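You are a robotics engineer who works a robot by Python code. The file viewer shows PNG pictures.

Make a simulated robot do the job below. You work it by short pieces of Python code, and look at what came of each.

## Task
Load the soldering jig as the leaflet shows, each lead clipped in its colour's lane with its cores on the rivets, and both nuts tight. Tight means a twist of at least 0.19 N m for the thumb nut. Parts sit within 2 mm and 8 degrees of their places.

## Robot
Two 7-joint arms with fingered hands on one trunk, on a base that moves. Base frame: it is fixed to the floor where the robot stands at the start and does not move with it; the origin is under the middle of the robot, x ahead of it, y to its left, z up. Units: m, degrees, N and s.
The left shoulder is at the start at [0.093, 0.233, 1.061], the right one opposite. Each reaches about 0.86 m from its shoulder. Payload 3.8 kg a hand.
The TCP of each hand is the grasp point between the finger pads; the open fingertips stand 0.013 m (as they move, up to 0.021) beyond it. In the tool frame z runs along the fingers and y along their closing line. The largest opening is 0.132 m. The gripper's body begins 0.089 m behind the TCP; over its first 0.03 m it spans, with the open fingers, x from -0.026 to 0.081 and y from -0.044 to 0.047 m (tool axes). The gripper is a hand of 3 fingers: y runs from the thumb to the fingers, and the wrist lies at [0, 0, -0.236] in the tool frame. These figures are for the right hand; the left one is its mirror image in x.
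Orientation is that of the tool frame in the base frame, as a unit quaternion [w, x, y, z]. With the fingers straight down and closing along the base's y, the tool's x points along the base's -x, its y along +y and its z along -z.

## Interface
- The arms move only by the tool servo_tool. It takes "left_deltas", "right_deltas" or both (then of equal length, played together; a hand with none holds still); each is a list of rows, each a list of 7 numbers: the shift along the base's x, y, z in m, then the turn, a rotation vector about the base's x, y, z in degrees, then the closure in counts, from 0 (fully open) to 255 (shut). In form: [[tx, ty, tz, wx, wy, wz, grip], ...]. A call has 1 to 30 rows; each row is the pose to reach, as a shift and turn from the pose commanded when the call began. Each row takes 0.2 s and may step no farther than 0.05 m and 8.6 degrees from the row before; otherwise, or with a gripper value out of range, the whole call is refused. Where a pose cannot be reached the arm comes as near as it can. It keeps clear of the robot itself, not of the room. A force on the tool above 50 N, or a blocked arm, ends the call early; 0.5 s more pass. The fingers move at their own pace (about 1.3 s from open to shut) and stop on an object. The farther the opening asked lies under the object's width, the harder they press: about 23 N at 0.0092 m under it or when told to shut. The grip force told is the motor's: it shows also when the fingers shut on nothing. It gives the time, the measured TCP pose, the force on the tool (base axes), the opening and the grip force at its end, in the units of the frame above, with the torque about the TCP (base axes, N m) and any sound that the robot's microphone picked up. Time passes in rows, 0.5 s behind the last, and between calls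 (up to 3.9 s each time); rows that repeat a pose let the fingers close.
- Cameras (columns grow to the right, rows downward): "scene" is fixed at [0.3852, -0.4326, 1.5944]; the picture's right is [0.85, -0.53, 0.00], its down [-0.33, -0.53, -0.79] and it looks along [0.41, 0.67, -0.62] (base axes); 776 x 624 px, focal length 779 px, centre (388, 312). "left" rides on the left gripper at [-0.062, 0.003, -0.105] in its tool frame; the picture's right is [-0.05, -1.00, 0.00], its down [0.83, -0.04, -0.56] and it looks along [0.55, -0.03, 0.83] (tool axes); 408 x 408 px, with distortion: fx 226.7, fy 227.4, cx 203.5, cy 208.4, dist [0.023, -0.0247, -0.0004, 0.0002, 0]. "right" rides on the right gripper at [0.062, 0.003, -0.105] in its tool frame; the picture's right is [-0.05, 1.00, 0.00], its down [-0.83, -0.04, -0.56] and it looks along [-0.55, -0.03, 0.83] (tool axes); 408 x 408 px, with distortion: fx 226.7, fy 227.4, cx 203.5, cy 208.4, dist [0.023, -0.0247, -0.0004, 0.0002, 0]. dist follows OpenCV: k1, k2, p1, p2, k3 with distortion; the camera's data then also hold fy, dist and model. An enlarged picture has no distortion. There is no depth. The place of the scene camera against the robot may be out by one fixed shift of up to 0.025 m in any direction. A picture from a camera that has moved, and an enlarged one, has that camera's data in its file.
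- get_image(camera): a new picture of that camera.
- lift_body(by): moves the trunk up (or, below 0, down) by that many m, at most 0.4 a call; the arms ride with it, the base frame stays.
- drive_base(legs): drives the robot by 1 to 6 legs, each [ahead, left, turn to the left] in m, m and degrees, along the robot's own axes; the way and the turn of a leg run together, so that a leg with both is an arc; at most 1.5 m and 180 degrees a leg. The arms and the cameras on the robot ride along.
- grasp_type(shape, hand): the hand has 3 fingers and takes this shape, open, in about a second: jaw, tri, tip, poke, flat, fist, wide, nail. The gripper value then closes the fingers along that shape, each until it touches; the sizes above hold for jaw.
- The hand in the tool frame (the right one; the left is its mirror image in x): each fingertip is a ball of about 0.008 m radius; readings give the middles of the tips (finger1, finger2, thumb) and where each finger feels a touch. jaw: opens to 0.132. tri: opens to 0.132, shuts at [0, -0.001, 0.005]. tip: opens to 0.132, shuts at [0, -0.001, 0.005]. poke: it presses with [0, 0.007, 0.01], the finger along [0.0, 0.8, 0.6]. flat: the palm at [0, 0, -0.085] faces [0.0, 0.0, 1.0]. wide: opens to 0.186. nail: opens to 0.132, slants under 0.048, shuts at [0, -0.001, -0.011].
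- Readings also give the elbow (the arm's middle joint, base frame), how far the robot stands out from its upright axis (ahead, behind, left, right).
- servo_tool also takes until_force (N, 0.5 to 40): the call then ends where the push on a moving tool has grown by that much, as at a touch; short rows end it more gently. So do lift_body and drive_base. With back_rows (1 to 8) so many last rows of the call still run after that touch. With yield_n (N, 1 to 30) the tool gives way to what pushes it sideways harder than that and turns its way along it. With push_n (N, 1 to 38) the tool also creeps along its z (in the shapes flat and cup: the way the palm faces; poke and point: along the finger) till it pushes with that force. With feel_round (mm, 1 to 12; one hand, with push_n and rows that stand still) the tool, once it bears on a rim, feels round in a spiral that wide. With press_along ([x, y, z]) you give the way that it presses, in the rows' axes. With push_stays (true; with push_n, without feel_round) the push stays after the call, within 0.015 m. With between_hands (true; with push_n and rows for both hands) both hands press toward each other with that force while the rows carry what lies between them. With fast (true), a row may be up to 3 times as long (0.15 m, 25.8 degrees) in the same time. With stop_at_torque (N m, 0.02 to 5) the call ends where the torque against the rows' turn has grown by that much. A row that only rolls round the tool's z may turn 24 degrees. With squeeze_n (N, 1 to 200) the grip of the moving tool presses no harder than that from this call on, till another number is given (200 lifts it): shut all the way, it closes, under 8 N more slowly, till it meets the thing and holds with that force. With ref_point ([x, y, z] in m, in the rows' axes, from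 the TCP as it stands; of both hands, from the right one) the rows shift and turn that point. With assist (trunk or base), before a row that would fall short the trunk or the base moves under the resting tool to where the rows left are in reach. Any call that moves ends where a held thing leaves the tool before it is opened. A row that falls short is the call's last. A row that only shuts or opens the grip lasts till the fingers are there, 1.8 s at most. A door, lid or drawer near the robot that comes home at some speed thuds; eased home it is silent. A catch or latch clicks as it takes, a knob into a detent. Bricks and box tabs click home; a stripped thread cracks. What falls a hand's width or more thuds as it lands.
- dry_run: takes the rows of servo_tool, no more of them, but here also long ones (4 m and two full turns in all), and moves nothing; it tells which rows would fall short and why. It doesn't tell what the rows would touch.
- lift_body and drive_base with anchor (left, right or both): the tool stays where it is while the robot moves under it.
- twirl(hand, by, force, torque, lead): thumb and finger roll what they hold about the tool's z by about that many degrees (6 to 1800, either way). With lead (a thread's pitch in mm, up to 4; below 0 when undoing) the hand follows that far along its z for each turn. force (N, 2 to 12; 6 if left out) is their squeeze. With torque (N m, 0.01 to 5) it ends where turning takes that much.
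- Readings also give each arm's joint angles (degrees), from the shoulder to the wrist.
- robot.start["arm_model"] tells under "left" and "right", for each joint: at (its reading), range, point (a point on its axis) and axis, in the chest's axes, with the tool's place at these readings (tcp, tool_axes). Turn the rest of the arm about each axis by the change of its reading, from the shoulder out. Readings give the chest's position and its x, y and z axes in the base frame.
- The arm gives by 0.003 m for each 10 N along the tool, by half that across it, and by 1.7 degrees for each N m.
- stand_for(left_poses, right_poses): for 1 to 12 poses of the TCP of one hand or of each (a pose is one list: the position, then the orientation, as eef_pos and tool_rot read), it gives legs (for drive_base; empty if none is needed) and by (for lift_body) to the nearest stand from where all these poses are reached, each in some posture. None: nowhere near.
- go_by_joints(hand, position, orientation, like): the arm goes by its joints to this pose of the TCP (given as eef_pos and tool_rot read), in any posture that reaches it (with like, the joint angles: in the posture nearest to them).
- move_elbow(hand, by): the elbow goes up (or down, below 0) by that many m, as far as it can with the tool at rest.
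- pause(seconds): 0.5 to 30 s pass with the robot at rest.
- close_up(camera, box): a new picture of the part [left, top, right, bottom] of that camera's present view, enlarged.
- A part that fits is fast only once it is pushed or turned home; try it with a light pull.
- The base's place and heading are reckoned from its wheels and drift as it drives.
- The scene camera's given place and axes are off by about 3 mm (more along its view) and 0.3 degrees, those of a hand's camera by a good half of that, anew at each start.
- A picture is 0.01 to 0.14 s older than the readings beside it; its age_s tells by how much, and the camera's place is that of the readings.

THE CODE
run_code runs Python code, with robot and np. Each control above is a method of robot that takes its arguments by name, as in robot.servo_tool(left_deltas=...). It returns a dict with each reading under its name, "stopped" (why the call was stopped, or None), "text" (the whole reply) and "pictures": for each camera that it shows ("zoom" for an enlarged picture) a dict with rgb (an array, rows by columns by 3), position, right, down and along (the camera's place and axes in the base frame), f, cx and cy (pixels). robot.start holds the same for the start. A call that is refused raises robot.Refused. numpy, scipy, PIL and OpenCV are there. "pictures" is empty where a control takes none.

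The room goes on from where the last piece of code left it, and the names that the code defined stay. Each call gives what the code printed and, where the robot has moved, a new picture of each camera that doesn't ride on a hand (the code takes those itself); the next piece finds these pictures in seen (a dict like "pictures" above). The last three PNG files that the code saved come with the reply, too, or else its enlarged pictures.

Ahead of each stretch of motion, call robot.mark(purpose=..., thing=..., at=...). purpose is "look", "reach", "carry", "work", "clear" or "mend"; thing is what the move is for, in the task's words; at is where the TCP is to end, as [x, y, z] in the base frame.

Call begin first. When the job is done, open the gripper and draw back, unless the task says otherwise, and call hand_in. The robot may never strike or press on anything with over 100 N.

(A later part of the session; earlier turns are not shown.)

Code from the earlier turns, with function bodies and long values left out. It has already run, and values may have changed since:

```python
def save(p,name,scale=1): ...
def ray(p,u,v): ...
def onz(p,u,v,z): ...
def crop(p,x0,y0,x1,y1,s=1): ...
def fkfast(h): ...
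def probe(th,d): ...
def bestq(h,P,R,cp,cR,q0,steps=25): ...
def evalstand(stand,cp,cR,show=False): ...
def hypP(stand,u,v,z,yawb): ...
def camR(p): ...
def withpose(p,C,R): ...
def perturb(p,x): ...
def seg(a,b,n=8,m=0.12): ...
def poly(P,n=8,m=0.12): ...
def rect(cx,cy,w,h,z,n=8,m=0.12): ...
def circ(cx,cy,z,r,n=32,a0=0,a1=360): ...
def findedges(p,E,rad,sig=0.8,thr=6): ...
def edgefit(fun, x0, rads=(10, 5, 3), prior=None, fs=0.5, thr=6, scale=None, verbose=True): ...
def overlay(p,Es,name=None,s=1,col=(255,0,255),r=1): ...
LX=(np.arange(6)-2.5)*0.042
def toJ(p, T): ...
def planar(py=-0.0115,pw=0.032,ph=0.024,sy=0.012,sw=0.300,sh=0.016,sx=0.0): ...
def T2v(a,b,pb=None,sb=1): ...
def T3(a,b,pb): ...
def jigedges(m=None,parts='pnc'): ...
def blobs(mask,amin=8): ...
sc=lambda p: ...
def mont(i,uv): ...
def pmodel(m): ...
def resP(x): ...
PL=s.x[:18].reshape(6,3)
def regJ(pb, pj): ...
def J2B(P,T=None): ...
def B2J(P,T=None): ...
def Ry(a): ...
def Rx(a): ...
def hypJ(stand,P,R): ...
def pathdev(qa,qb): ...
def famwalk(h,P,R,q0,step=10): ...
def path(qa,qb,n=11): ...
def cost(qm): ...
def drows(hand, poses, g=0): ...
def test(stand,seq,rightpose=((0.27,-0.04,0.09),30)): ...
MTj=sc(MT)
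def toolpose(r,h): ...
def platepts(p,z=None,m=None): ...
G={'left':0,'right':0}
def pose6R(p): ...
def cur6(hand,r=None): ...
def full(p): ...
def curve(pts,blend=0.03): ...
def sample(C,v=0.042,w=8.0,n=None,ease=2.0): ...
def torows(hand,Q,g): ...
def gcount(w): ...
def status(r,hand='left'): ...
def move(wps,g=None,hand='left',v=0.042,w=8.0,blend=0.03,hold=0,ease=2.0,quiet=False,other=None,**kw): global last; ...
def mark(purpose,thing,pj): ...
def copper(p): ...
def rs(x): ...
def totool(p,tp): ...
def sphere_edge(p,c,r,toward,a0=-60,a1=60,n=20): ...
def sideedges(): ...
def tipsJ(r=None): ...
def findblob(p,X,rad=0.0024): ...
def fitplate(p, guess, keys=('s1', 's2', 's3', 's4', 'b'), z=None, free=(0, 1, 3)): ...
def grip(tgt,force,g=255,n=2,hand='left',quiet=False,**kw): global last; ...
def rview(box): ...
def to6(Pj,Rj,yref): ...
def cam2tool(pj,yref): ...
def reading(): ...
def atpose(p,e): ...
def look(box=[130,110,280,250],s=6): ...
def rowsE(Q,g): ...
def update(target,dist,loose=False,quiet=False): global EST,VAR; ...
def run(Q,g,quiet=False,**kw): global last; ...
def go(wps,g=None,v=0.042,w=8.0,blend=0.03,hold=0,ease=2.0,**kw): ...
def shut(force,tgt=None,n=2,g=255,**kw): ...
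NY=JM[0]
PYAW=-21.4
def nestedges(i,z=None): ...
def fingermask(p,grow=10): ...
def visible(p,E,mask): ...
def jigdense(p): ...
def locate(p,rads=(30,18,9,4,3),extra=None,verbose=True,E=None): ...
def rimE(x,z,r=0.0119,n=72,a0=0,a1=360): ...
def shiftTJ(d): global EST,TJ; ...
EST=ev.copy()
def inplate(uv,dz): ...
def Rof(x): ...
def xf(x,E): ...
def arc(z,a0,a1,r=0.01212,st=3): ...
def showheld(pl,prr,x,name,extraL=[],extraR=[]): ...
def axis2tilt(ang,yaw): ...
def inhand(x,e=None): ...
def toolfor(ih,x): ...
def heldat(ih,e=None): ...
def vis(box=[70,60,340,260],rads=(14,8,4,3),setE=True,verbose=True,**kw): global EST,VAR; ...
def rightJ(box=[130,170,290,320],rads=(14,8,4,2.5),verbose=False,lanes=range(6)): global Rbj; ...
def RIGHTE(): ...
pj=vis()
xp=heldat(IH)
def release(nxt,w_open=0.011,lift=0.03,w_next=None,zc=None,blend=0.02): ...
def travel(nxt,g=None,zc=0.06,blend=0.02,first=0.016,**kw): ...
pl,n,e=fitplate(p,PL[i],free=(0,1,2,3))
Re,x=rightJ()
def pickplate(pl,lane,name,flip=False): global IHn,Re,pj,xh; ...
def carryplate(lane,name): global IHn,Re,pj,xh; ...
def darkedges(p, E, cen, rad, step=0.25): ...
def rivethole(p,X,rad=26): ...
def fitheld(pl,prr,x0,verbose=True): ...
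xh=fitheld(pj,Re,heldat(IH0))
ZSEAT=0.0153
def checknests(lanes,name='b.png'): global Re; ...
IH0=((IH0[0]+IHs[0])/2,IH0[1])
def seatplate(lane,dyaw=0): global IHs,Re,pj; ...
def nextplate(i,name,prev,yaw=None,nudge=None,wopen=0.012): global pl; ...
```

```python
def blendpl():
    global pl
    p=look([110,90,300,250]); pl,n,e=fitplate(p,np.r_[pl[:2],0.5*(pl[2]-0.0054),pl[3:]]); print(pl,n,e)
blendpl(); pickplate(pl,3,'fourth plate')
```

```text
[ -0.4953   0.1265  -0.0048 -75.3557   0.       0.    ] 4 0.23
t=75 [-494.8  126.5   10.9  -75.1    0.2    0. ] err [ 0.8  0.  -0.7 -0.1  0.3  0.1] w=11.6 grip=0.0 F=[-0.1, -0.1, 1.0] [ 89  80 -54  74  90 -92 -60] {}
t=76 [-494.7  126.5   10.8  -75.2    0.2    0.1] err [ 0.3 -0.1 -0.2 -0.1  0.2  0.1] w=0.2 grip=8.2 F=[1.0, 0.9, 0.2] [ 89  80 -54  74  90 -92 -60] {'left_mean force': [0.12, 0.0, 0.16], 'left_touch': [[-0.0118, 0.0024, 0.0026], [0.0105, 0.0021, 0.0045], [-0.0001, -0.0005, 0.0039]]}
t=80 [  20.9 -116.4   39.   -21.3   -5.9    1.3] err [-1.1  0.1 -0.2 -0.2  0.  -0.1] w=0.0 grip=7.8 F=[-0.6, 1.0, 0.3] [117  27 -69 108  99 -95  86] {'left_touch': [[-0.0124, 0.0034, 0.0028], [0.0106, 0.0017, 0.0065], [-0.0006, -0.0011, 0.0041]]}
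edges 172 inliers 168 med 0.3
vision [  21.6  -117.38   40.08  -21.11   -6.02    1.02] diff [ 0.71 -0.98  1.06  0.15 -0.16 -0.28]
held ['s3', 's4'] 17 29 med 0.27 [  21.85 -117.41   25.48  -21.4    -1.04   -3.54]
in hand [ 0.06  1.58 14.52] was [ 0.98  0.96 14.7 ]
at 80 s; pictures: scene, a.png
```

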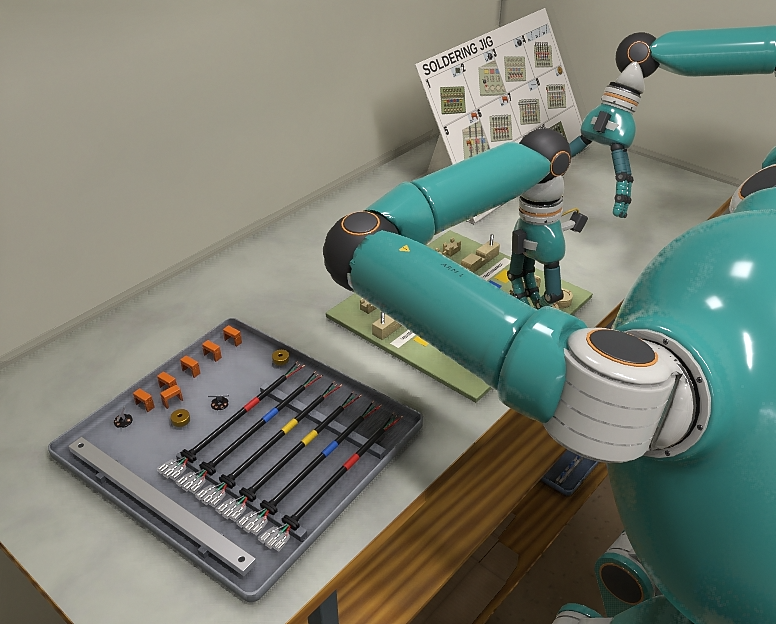

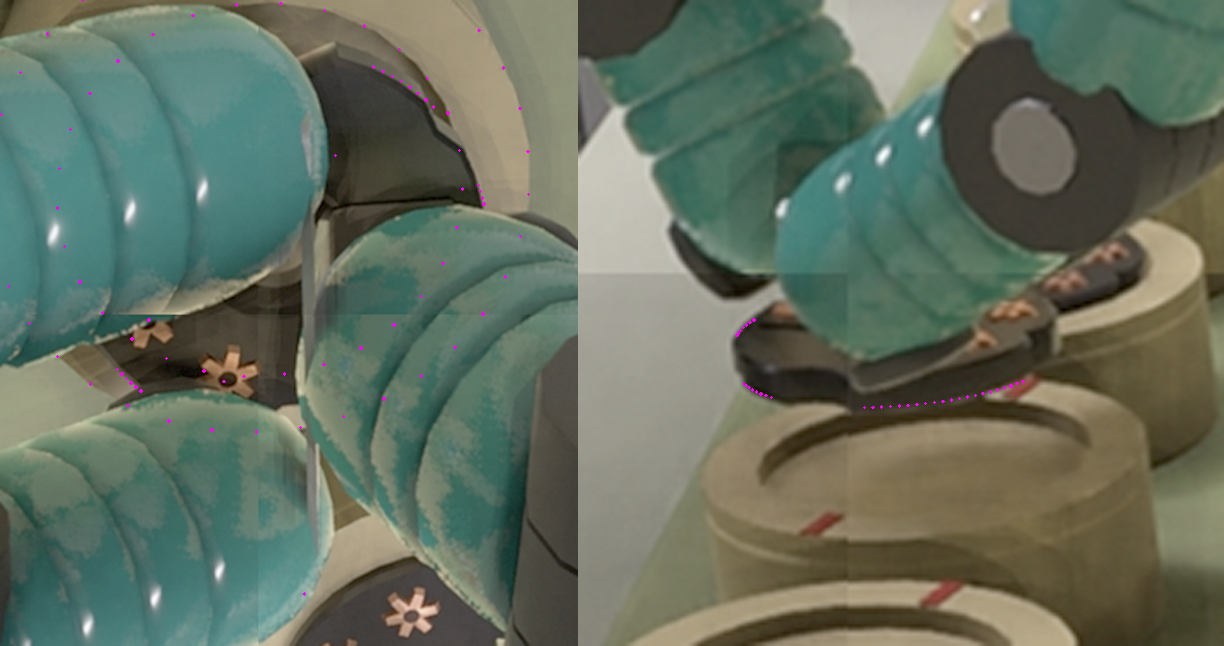

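```python
def seatplate(lane,dyaw=0,bias=(0.0002,-0.0003)):
    global pj,Re,IHs,xp
    x=xh.copy(); x[4:]*=[0.5,0.0]; x[3]+=dyaw; x[:3]=0.9*xh[:3]+0.1*heldat(IH0)[:3]; IHs=inhand(x)
    t=toolfor(IHs,(LX[lane]+bias[0],NY+bias[1],ZSEAT-0.0002,PYAW))
    go([t+[0,0,0.005,0,0,0],t],v=0.003,w=2.5,hold=2,blend=0.002)
    pj=vis(); Re,_=rightJ(); xp=heldat(IHs); print('pred',np.round((xp-[LX[lane],NY,0,0,0,0])*[1000,1000,1000,1,1,1],2))
    showheld(pj,Re,xp,'a.png',[nestedges(lane)])
seatplate(3,3.0)
```

```text
t=82 [  21.  -117.1   29.7  -24.    -5.4    1.3] err [-0.4  0.2 -0.2  0.2  0.3 -0.1] w=0.0 grip=7.9 F=[-0.5, 0.9, 5.7] [116  27 -69 109  97 -95  84] {'left_mean force': [-0.61, 0.61, 4.77], 'left_touch': [[-0.0117, 0.0044, 0.0074], [0.0104, 0.0021, 0.0058], [-0.0015, -0.0012, 0.0037]]}
edges 154 inliers 148 med 0.28
vision [  21.58 -116.94   30.73  -23.78   -5.25    0.99] diff [ 0.58  0.18  1.04  0.25  0.11 -0.29]
pred [  0.8   -0.04  16.11 -21.07   0.2   -0.29]
at 82 s; pictures: scene, a.png
```

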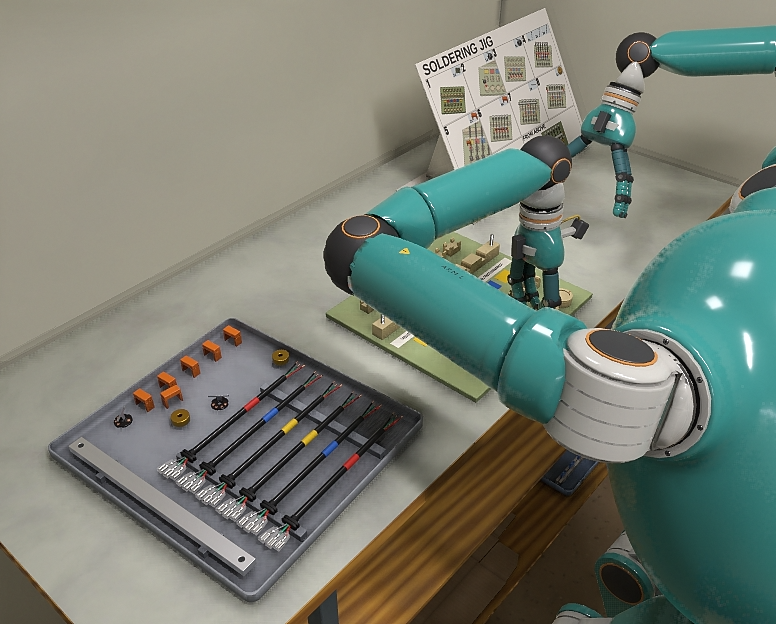

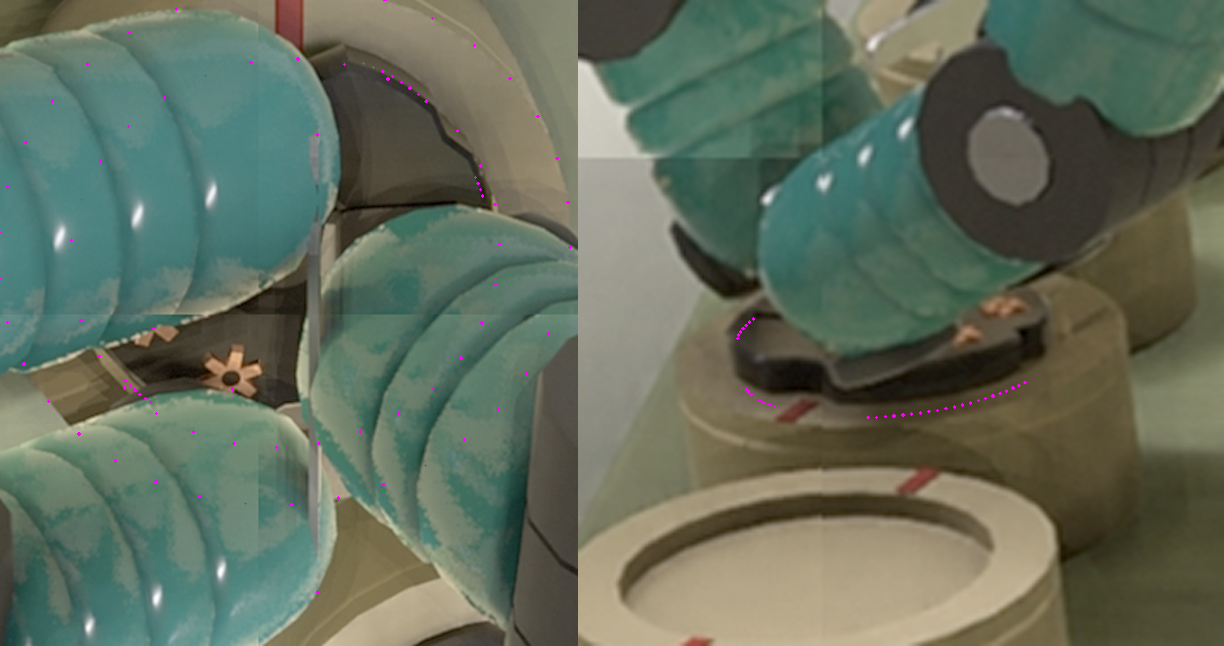

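```python
mark('mend','fourth plate',EST)
t=EST+[-0.0010,0.0003,0.0002,0,0,0]
run([t,t,t],G['left'])
pj=vis(); Re,_=rightJ(); xp=heldat(IHs); print('pred',np.round((xp-[LX[3],NY,0,0,0,0])*[1000,1000,1000,1,1,1],2))
showheld(pj,Re,xp,'a.png',[nestedges(3)])
```

```text
t=83 [  20.7 -116.7   30.9  -23.8   -5.2    1.1] err [ 0.7 -0.3 -0.4 -0.1  0.1  0.3] w=0.0 grip=8.2 F=[-0.6, 0.7, 2.7] [116  27 -69 109  97 -95  84] {'left_mean force': [0.34, 0.56, 2.61], 'left_touch': [[-0.0121, 0.0046, 0.0062], [0.0117, 0.0025, 0.0051], [-0.0013, -0.0007, 0.0045]]}
edges 160 inliers 152 med 0.3
vision [  20.71 -116.88   30.61  -23.78   -5.27    0.97] diff [ 0.06 -0.2  -0.28  0.02 -0.04 -0.08]
pred [ -0.06   0.02  16.   -21.07   0.17  -0.3 ]
at 83 s; pictures: scene, a.png
```

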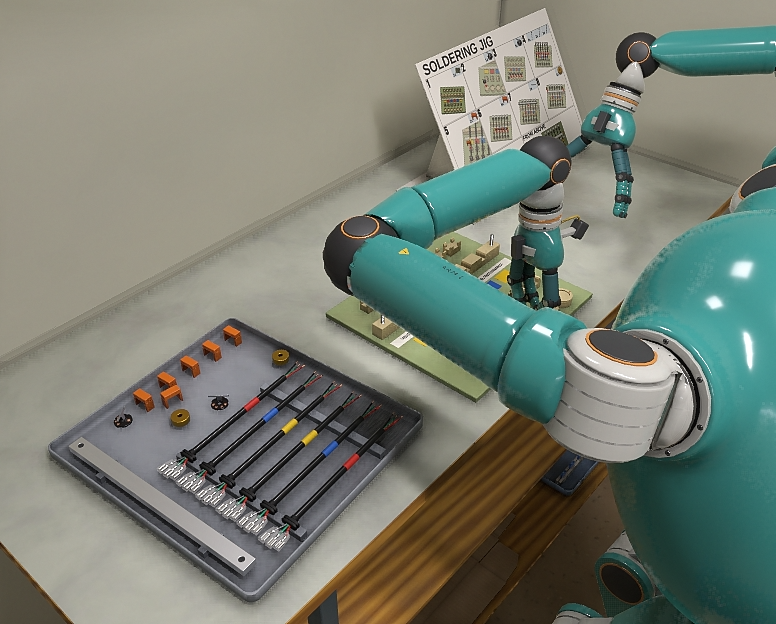

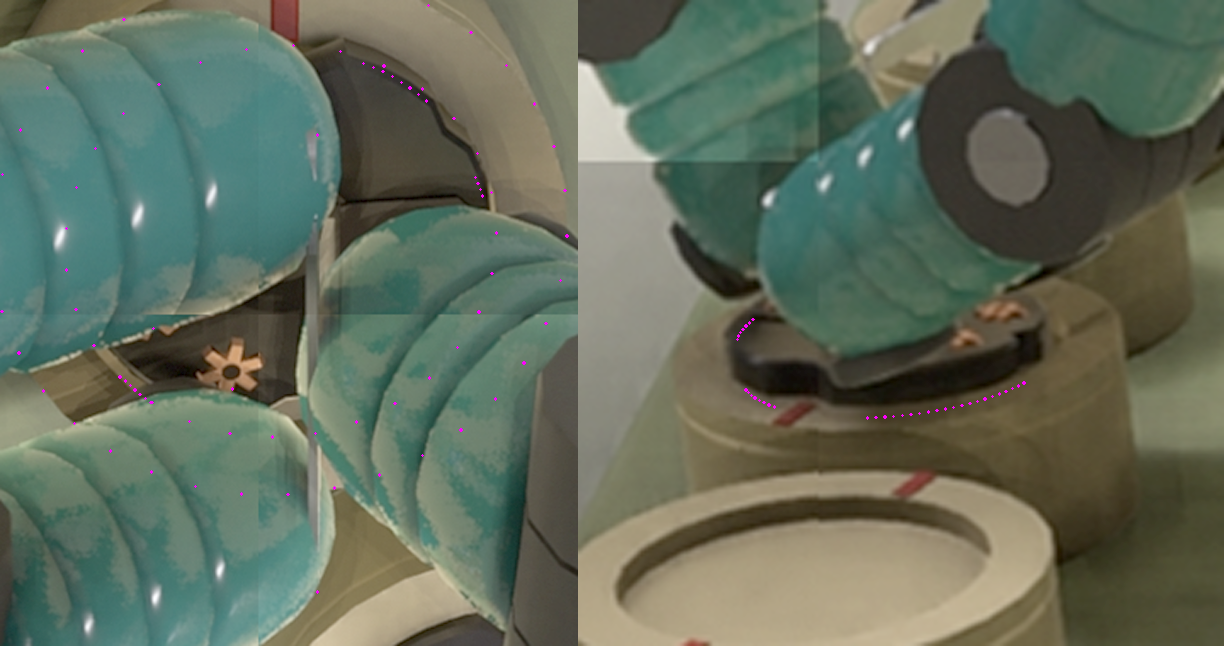

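```python
up=EST+[0,0,0.002,0,0,0]; ov=up+[-0.0011,0.0006,0,0,0,0]; dn=ov+[0,0,-0.0018,0,0,0]
run([up,ov,ov,dn,dn,dn],G['left'])
pj=vis(); Re,_=rightJ(); xp=heldat(IHs); print('pred',np.round((xp-[LX[3],NY,0,0,0,0])*[1000,1000,1000,1,1,1],2))
showheld(pj,Re,xp,'a.png',[nestedges(3)])
```

```text
t=84 [  19.6 -116.2   30.7  -23.8   -5.3    1.1] err [-0.   0.5 -1.4 -0.2 -0.   0.5] w=0.1 grip=8.2 F=[-1.0, -0.5, 2.5] [116  28 -69 109  97 -95  83] {'left_mean force': [-0.64, -0.7, 1.68], 'left_touch': [[-0.0123, 0.0041, 0.0059], [0.0099, 0.0021, 0.0069], [-0.0012, -0.0014, 0.0038]]}
edges 164 inliers 159 med 0.28
vision [  19.71 -116.09   30.17  -23.76   -5.29    1.09] diff [ 0.1   0.13 -0.48  0.08  0.   -0.01]
pred [ -1.09   0.81  15.56 -21.05   0.16  -0.18]
at 84 s; pictures: scene, a.png
```

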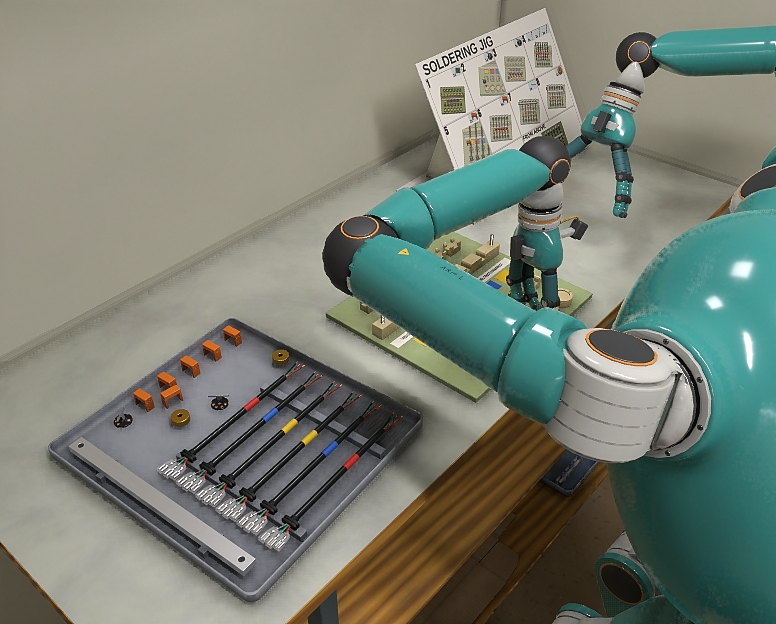

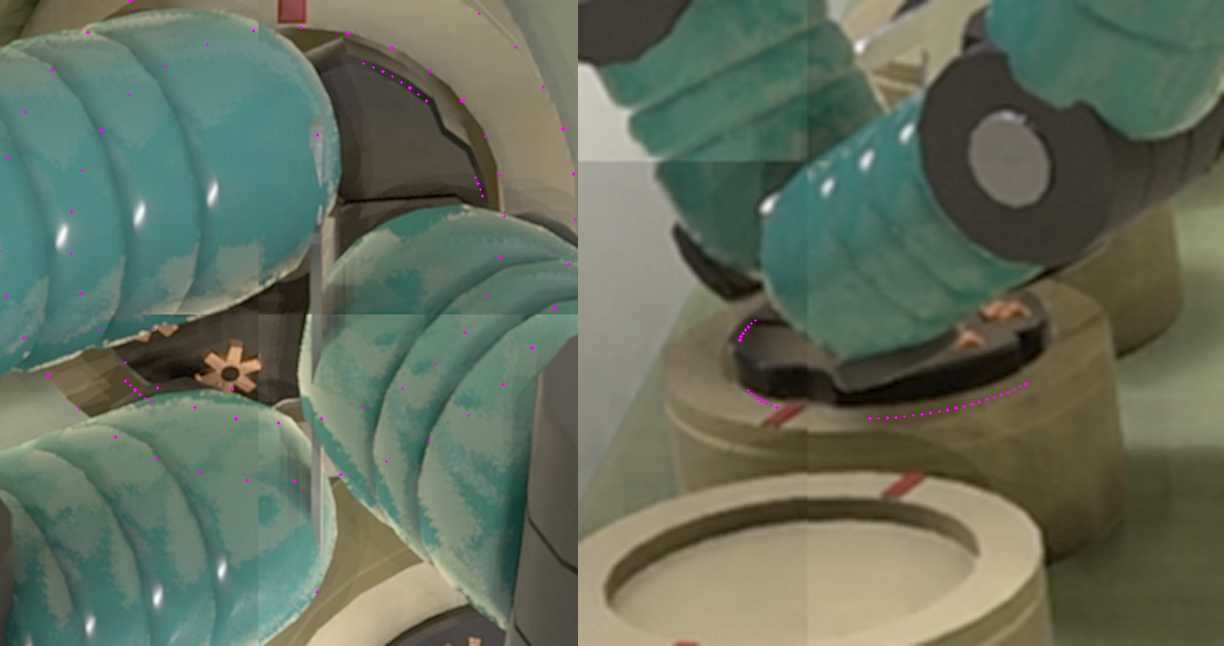

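```python
print(robot.dry_run(left_deltas=rowsE(sample(curve([EST,(0.02,-0.117,0.06,-21),(-0.392,0.118,0.06,134.6),(-0.392,0.118,0.01,134.6)])),0))['text'].split('\n')[0])
Re,_=rightJ()
c1=crop(Re,330,440,680,660,3); save(c1,'a.png')
c2=crop(MTj,330,470,700,760,3); save(c2,'b.png')
```

```text
every row is in reach
at 84 s; pictures: scene, a.png, b.png
```

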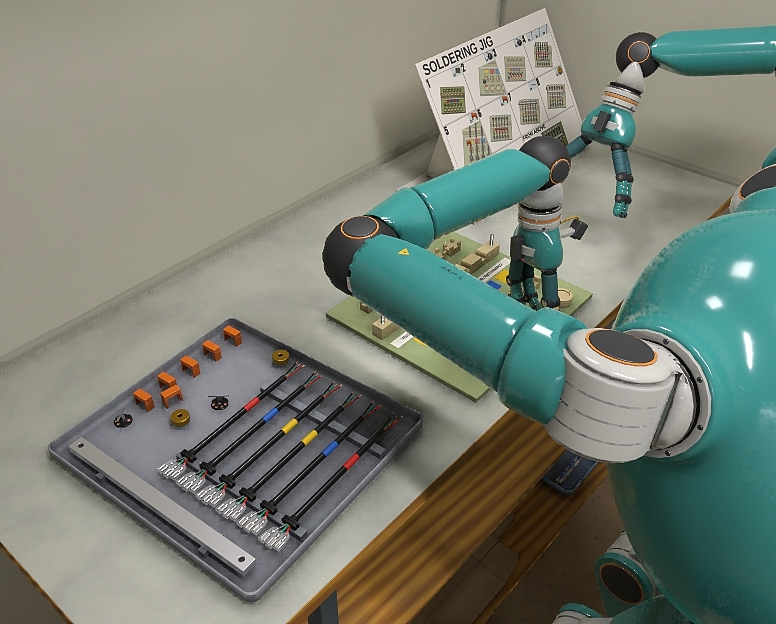

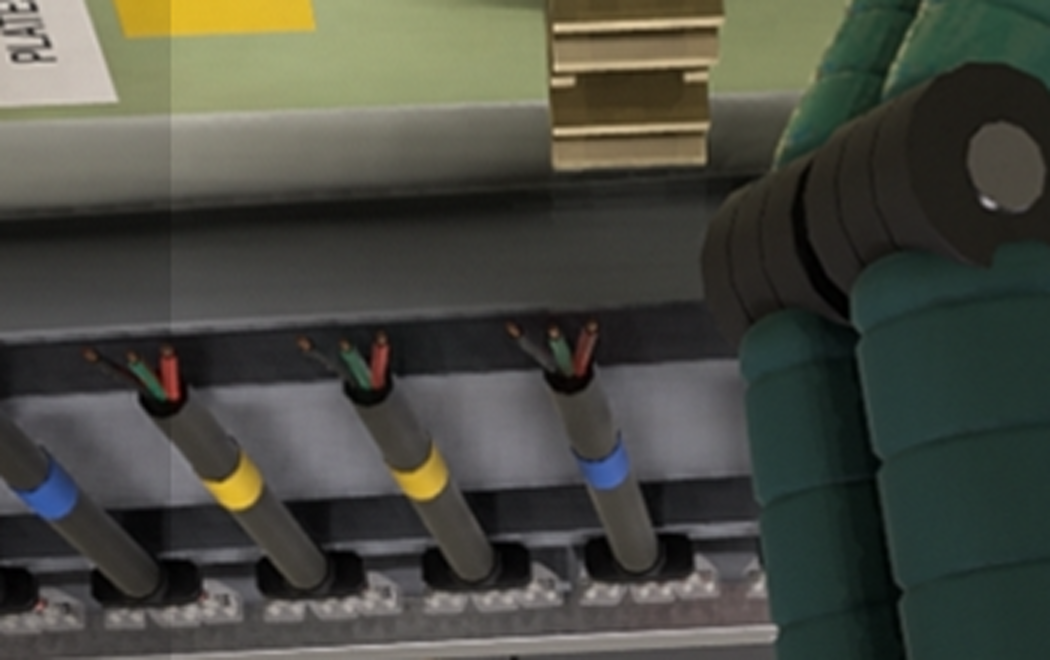

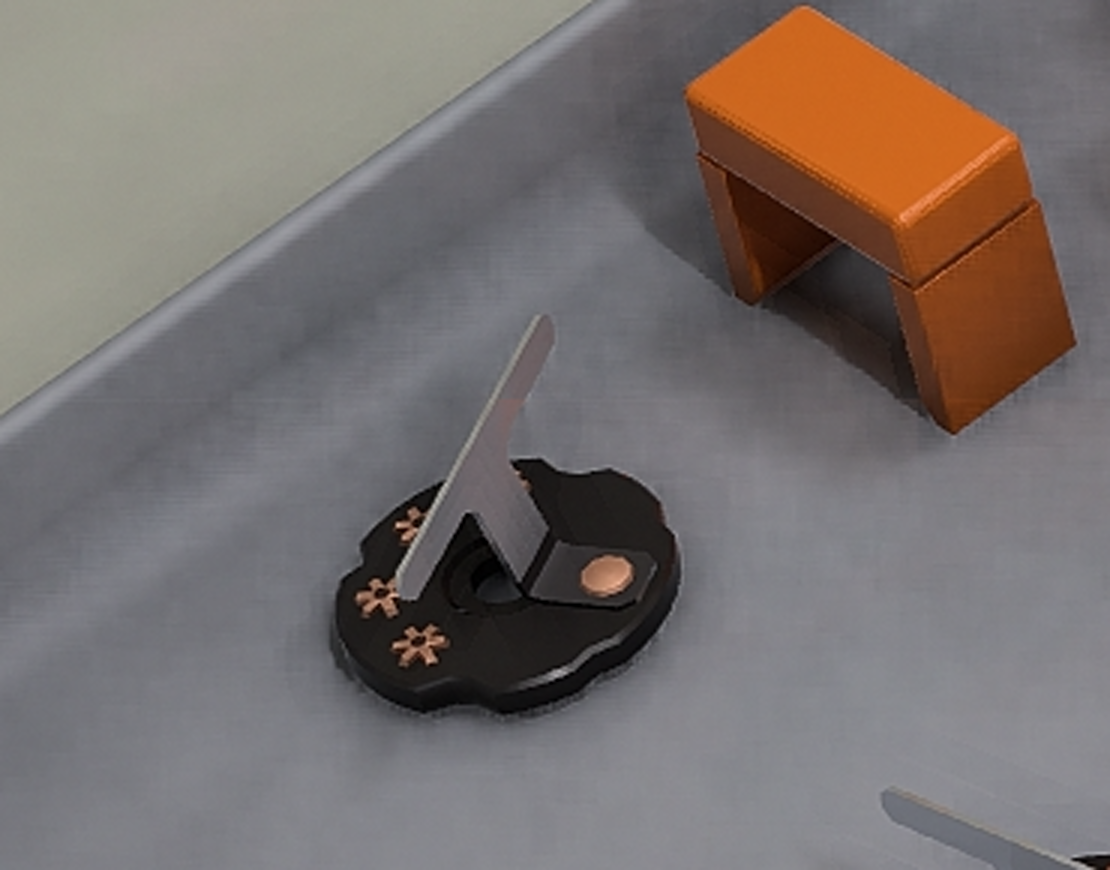

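```python
foot=onz(c1,300,205,-0.0103); o,d=ray(c1,300,318); top=o+d*(foot[0]-o[0])/d[0]; print('foot',foot,'top',top)
for z in (0.003,0.005): print(z,[onz(c2,*uv,z)*1000 for uv in [(0,415),(300,207),(592,0),(300,228)]])
nextplate(2,'fifth plate','fourth plate'); checknests([2,3])
```

```text
foot [-0.2473 -0.0151 -0.0103] top [-0.2473 -0.0146  0.0071]
0.003 [array([-516.7039,  222.4025,    3.    ]), array([-489.6761,  224.5473,    3.    ]), array([-462.2039,  227.13  ,    3.    ]), array([-490.9516,  222.6196,    3.    ])]
0.005 [array([-517.5071,  220.3331,    5.    ]), array([-490.5517,  222.4721,    5.    ]), array([-463.1531,  225.048 ,    5.    ]), array([-491.8238,  220.5496,    5.    ])]
t=90 [-391.6  118.    40.5  134.3   -0.2   -0.4] err [ 0.2 -0.3 -1.6 -0.3 -0.2 -0.5] w=10.4 grip=0.0 F=[-0.3, 0.1, 0.0] [104  79 -69  86  97 -91 166] {}
[ -0.3912   0.1182  -0.0054 134.8779   0.       0.    ] 5 3.96
at 90 s; pictures: scene, a.png, b.png
```

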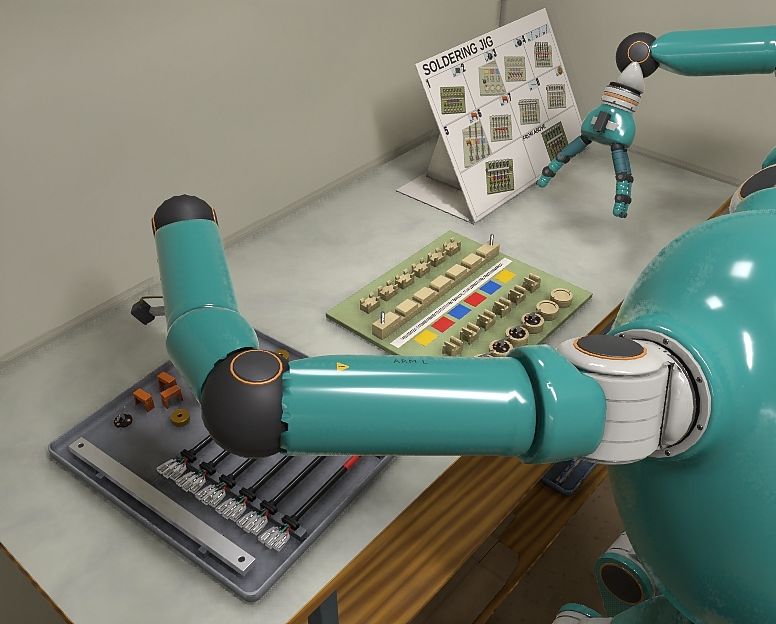

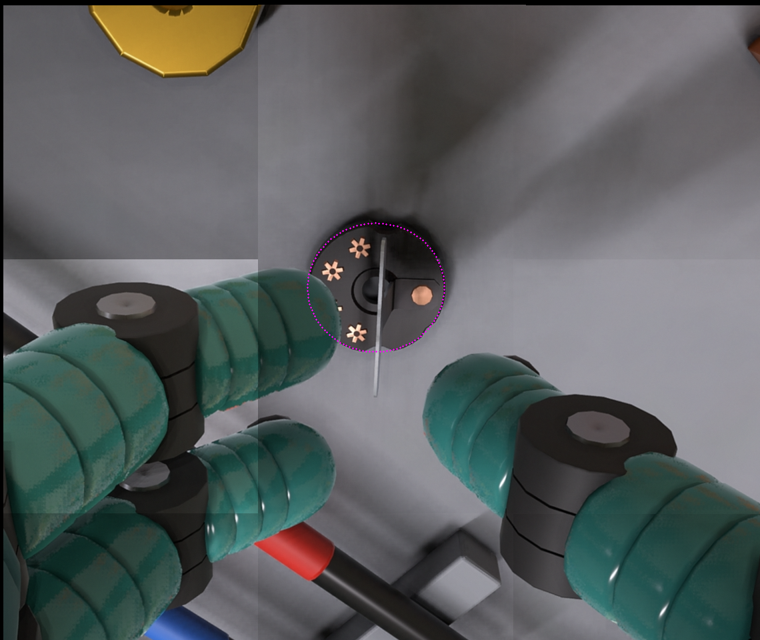

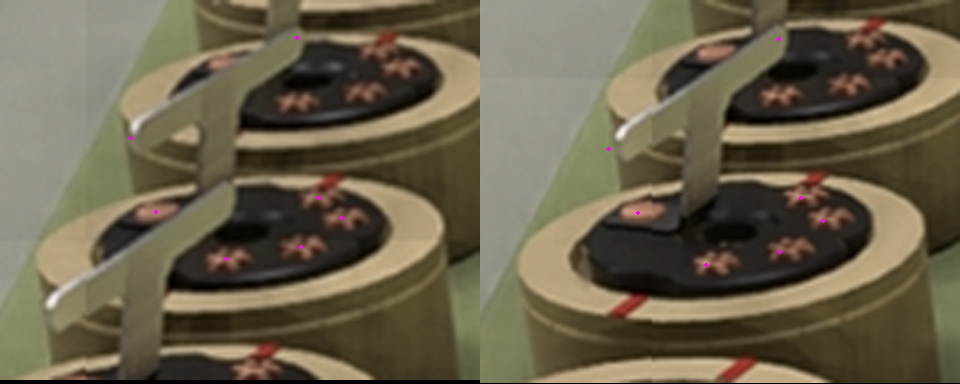

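```python
def blendpl(keys=('s1','s2','s4','b')):
    global pl
    p=look([110,90,300,250]); pl,n,e=fitplate(p,pl,keys,free=(0,1,2,3)); print(pl,n,e)
    pl,n,e=fitplate(p,np.r_[pl[:2],0.5*(pl[2]-0.0054),pl[3:]],keys); print(pl,n,e)
blendpl(); pickplate(pl,4,'fifth plate')
```

```text
[ -0.3914   0.1183  -0.0046 134.887    0.       0.    ] 4 0.24
[ -0.3913   0.1182  -0.005  134.8863   0.       0.    ] 4 0.27
t=92 [-391.2  118.7   11.4  135.3    0.1   -0. ] err [ 0.1  0.8  0.7  0.1  0.3 -0. ] w=10.4 grip=0.0 F=[-0.4, 0.3, -0.3] [104  79 -72  87  96 -87 168] {}
t=92 [-391.3  118.8   11.6  135.3    0.2   -0. ] err [-0.1  0.4  0.7  0.1  0.2 -0.1] w=0.2 grip=7.6 F=[-0.1, 0.9, 0.0] [104  79 -72  87  96 -87 168] {'left_mean force': [-0.07, -0.05, 0.09], 'left_touch': [[-0.012, 0.0019, 0.0037], [0.0108, 0.0009, 0.0044], [-0.0007, -0.0005, 0.0052]]}
t=98 [  63.8 -116.9   40.   -21.1   -5.9    1.1] err [-0.1 -0.4  0.8  0.   0.  -0.3] w=0.2 grip=8.0 F=[-0.1, 0.2, -0.6] [119  20 -68 100  98 -96  85] {'left_touch': [[-0.0121, 0.0025, 0.0035], [0.0113, 0.001, 0.0048], [-0.0003, -0.0006, 0.0031]]}
edges 167 inliers 161 med 0.28
vision [  63.57 -117.1    40.05  -20.85   -5.96    0.86] diff [-0.28 -0.18  0.05  0.22 -0.08 -0.23]
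held ['s3', 's4'] 17 32 med 0.23 [  64.02 -116.72   24.83  -21.13    4.42   -1.33]
in hand [ 0.06  2.06 15.09] was [ 0.98  0.96 14.7 ]
at 98 s; pictures: scene, a.png
```

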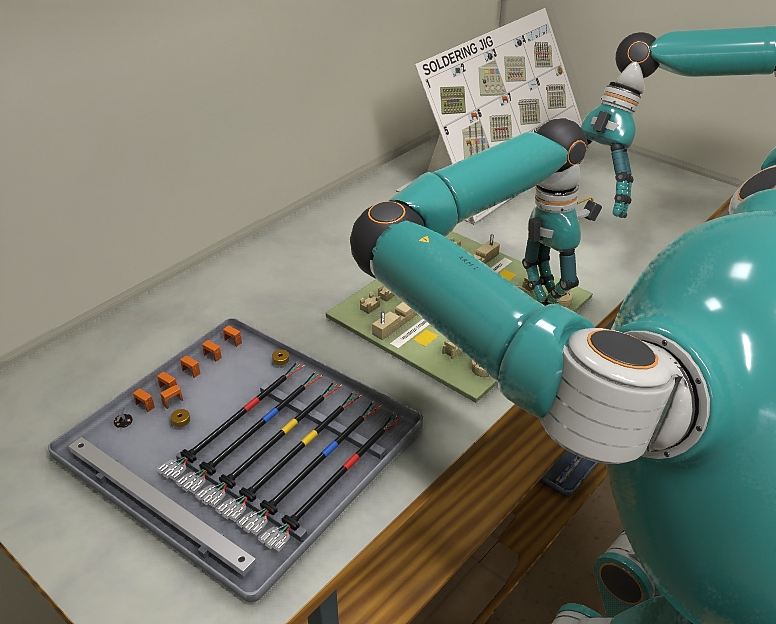

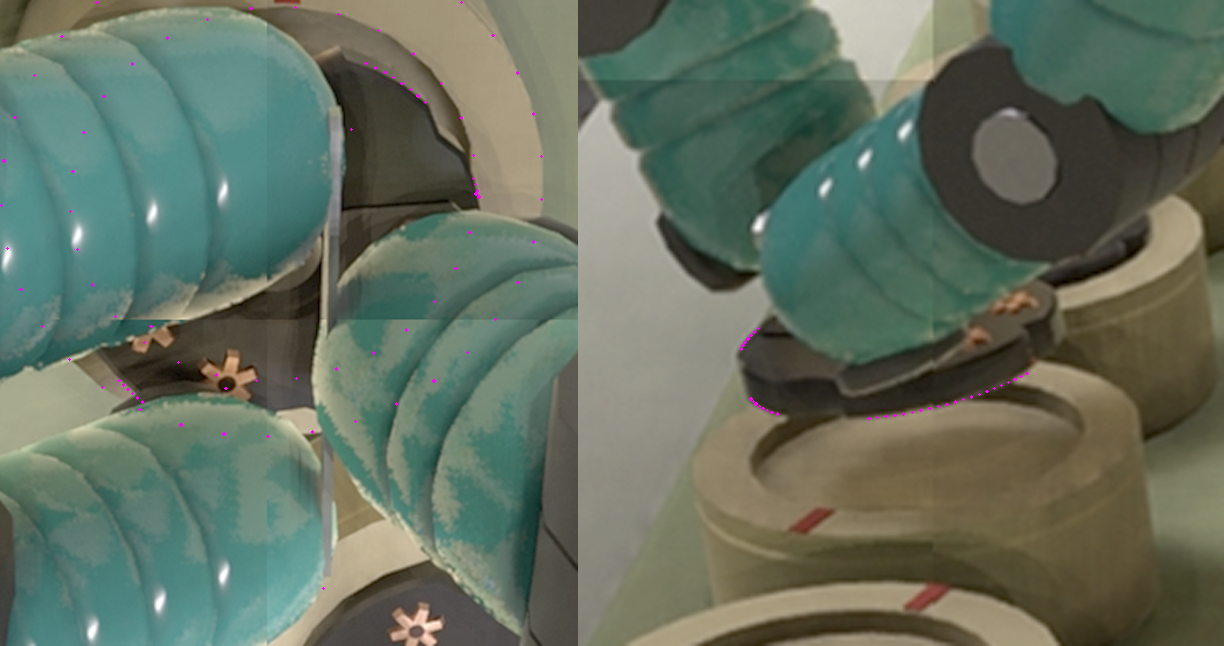

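```python
def seatplate(lane,dyaw=0,kt=0.7):
    global pj,Re,IHs,xp
    x=xh.copy(); x[4:]*=[kt,0.0]; x[3]+=dyaw; IHs=inhand(x)
    t=toolfor(IHs,(LX[lane],NY,0.0185,PYAW))
    go([t],v=0.004,w=2.5)
    pj=vis(); xp=heldat(IHs); print('pred',np.round((xp-[LX[lane],NY,0,0,0,0])*[1000,1000,1000,1,1,1],2))
    t=EST+np.r_[np.array([LX[lane],NY,ZSEAT-0.0001])-xp[:3],0,0,0]
    run([np.r_[t[:2],EST[2]-0.0003,t[3:]],np.r_[t[:2],t[2]+0.0015,t[3:]],t,t,t],G['left'])
    pj=vis(); Re,_=rightJ(); xp=heldat(IHs); print('pred',np.round((xp-[LX[lane],NY,0,0,0,0])*[1000,1000,1000,1,1,1],2))
    showheld(pj,Re,xp,'a.png',[nestedges(lane)])
seatplate(4,1.5)
```

```text
t=98 [  62.4 -116.3   33.7  -22.7   -8.9    1.2] err [-1.  -0.1 -0.2 -0.2  0.5  0.4] w=0.2 grip=8.0 F=[-0.3, 0.4, -0.1] [118  20 -68  99  99 -96  82] {'left_touch': [[-0.0119, 0.0029, 0.0045], [0.011, 0.0003, 0.0035], [0.0001, -0.0008, 0.0039]]}
edges 158 inliers 155 med 0.27
vision [  62.47 -116.47   33.63  -22.62   -8.8     1.19] diff [ 0.03 -0.12 -0.07  0.07  0.08 -0.06]
pred [ -0.11  -0.08  18.41 -21.39   0.21   0.05]
t=100 [  62.6 -116.3   30.4  -22.7   -8.7    1.3] err [ 0.2  0.3  0.1 -0.2  0.2  0.3] w=0.2 grip=7.9 F=[-1.2, -0.6, 2.6] [117  20 -68  98  99 -96  82] {'left_mean force': [-1.51, 0.06, 2.04], 'left_touch': [[-0.0114, 0.0027, 0.0048], [0.0105, 0.0011, 0.005], [0.0002, -0.0012, 0.0042]]}
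edges 155 inliers 149 med 0.28
vision [  62.77 -116.02   31.04  -22.62   -8.69    1.2 ] diff [ 0.17  0.33  0.61  0.05  0.05 -0.06]
pred [  0.19   0.4   15.82 -21.39   0.33   0.06]
at 100 s; pictures: scene, a.png
```

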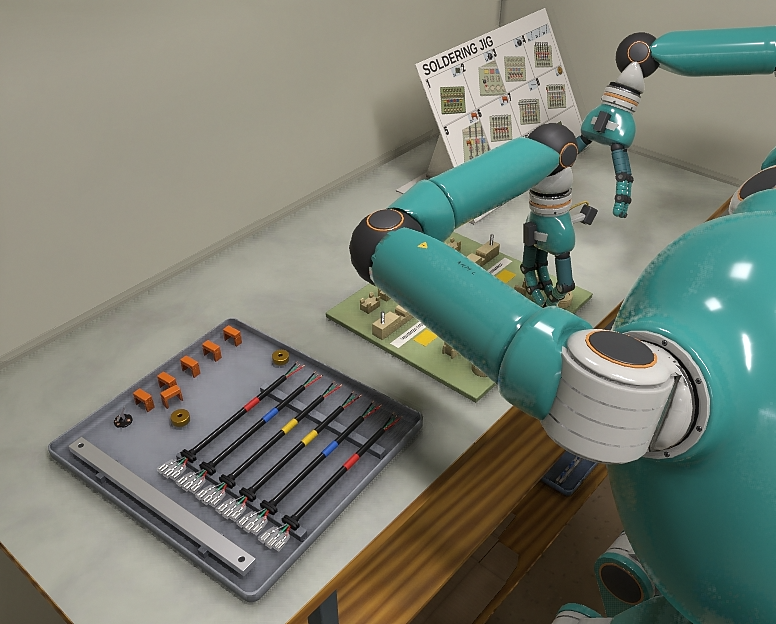

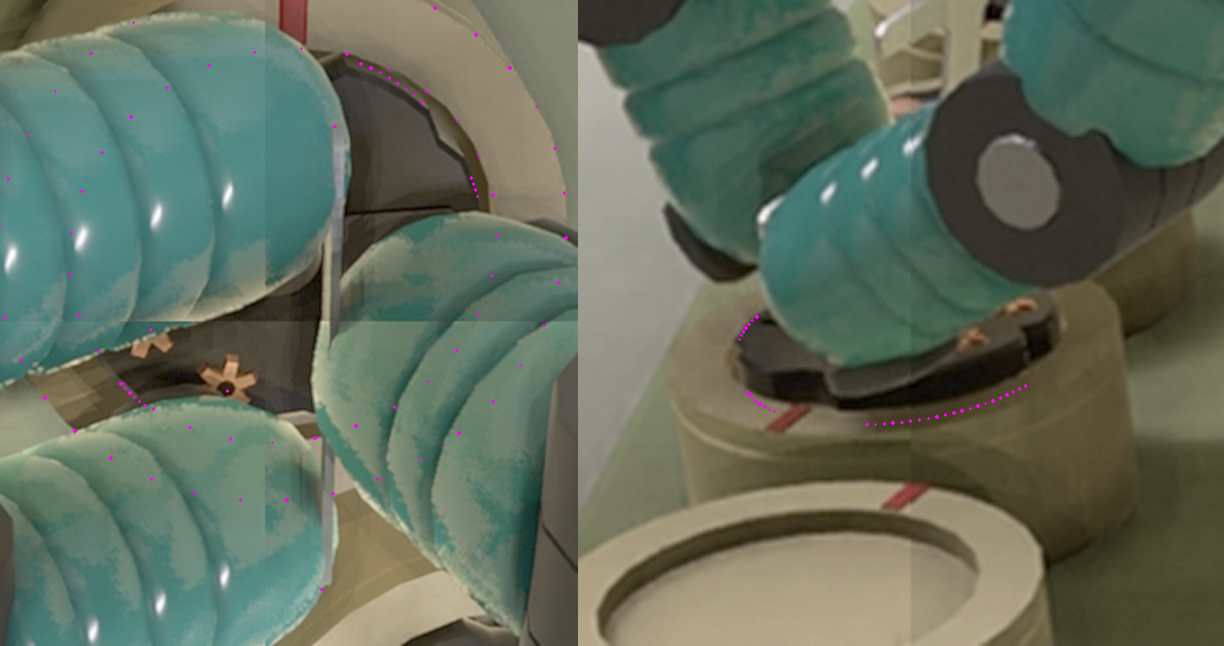

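```python
t=EST+[-0.0007,-0.0001,0.0001,0,0,0]
run([t+[0,0,0.0006,0,0,0],t,t,t],G['left'])
pj=vis(); Re,_=rightJ(); xp=heldat(IHs); print('pred',np.round((xp-[LX[4],NY,0,0,0,0])*[1000,1000,1000,1,1,1],2))
showheld(pj,Re,xp,'a.png',[nestedges(4)])
```

```text
t=100 [  62.1 -116.1   31.1  -22.7   -8.7    1.3] err [-0.2 -0.1 -0.8 -0.2  0.1  0.3] w=0.2 grip=8.1 F=[-0.5, 0.1, 1.3] [117  20 -69  99  99 -96  82] {'left_mean force': [-0.27, 0.59, 1.76], 'left_touch': [[-0.0123, 0.0023, 0.0023], [0.0111, 0.002, 0.0063], [-0.0001, -0.0016, 0.0045]]}
edges 164 inliers 157 med 0.3
vision [  62.09 -116.69   30.41  -22.62   -8.64    1.19] diff [ 0.03 -0.56 -0.64  0.06  0.01 -0.09]
pred [ -0.49  -0.25  15.19 -21.39   0.38   0.05]
at 101 s; pictures: scene, a.png
```

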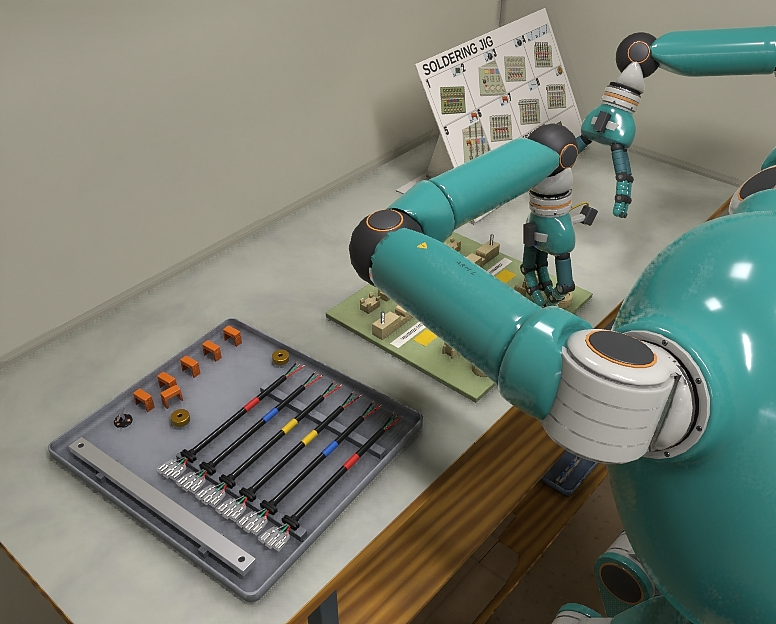

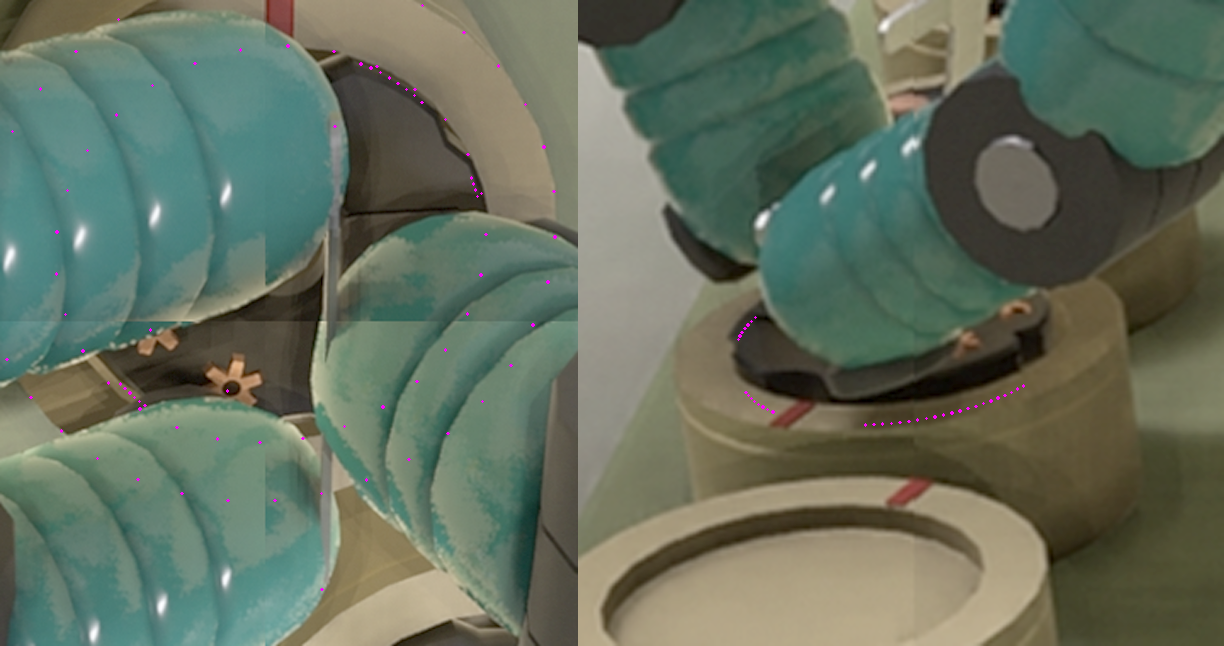

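```python
nextplate(0,'sixth plate','fifth plate',wopen=0.008); checknests([3,4])
```

```text
t=106 [-497.5  189.    42.    34.1   -0.3   -0.1] err [-0.4 -0.7  0.  -0.3 -0.3 -0.1] w=8.2 grip=0.1 F=[-1.0, 0.2, 0.1] [104  67 -64  46  88 -96  37] {}
[-0.4971  0.189  -0.0035 35.1269  0.      0.    ] 4 2.54
at 106 s; pictures: scene, a.png, b.png
```

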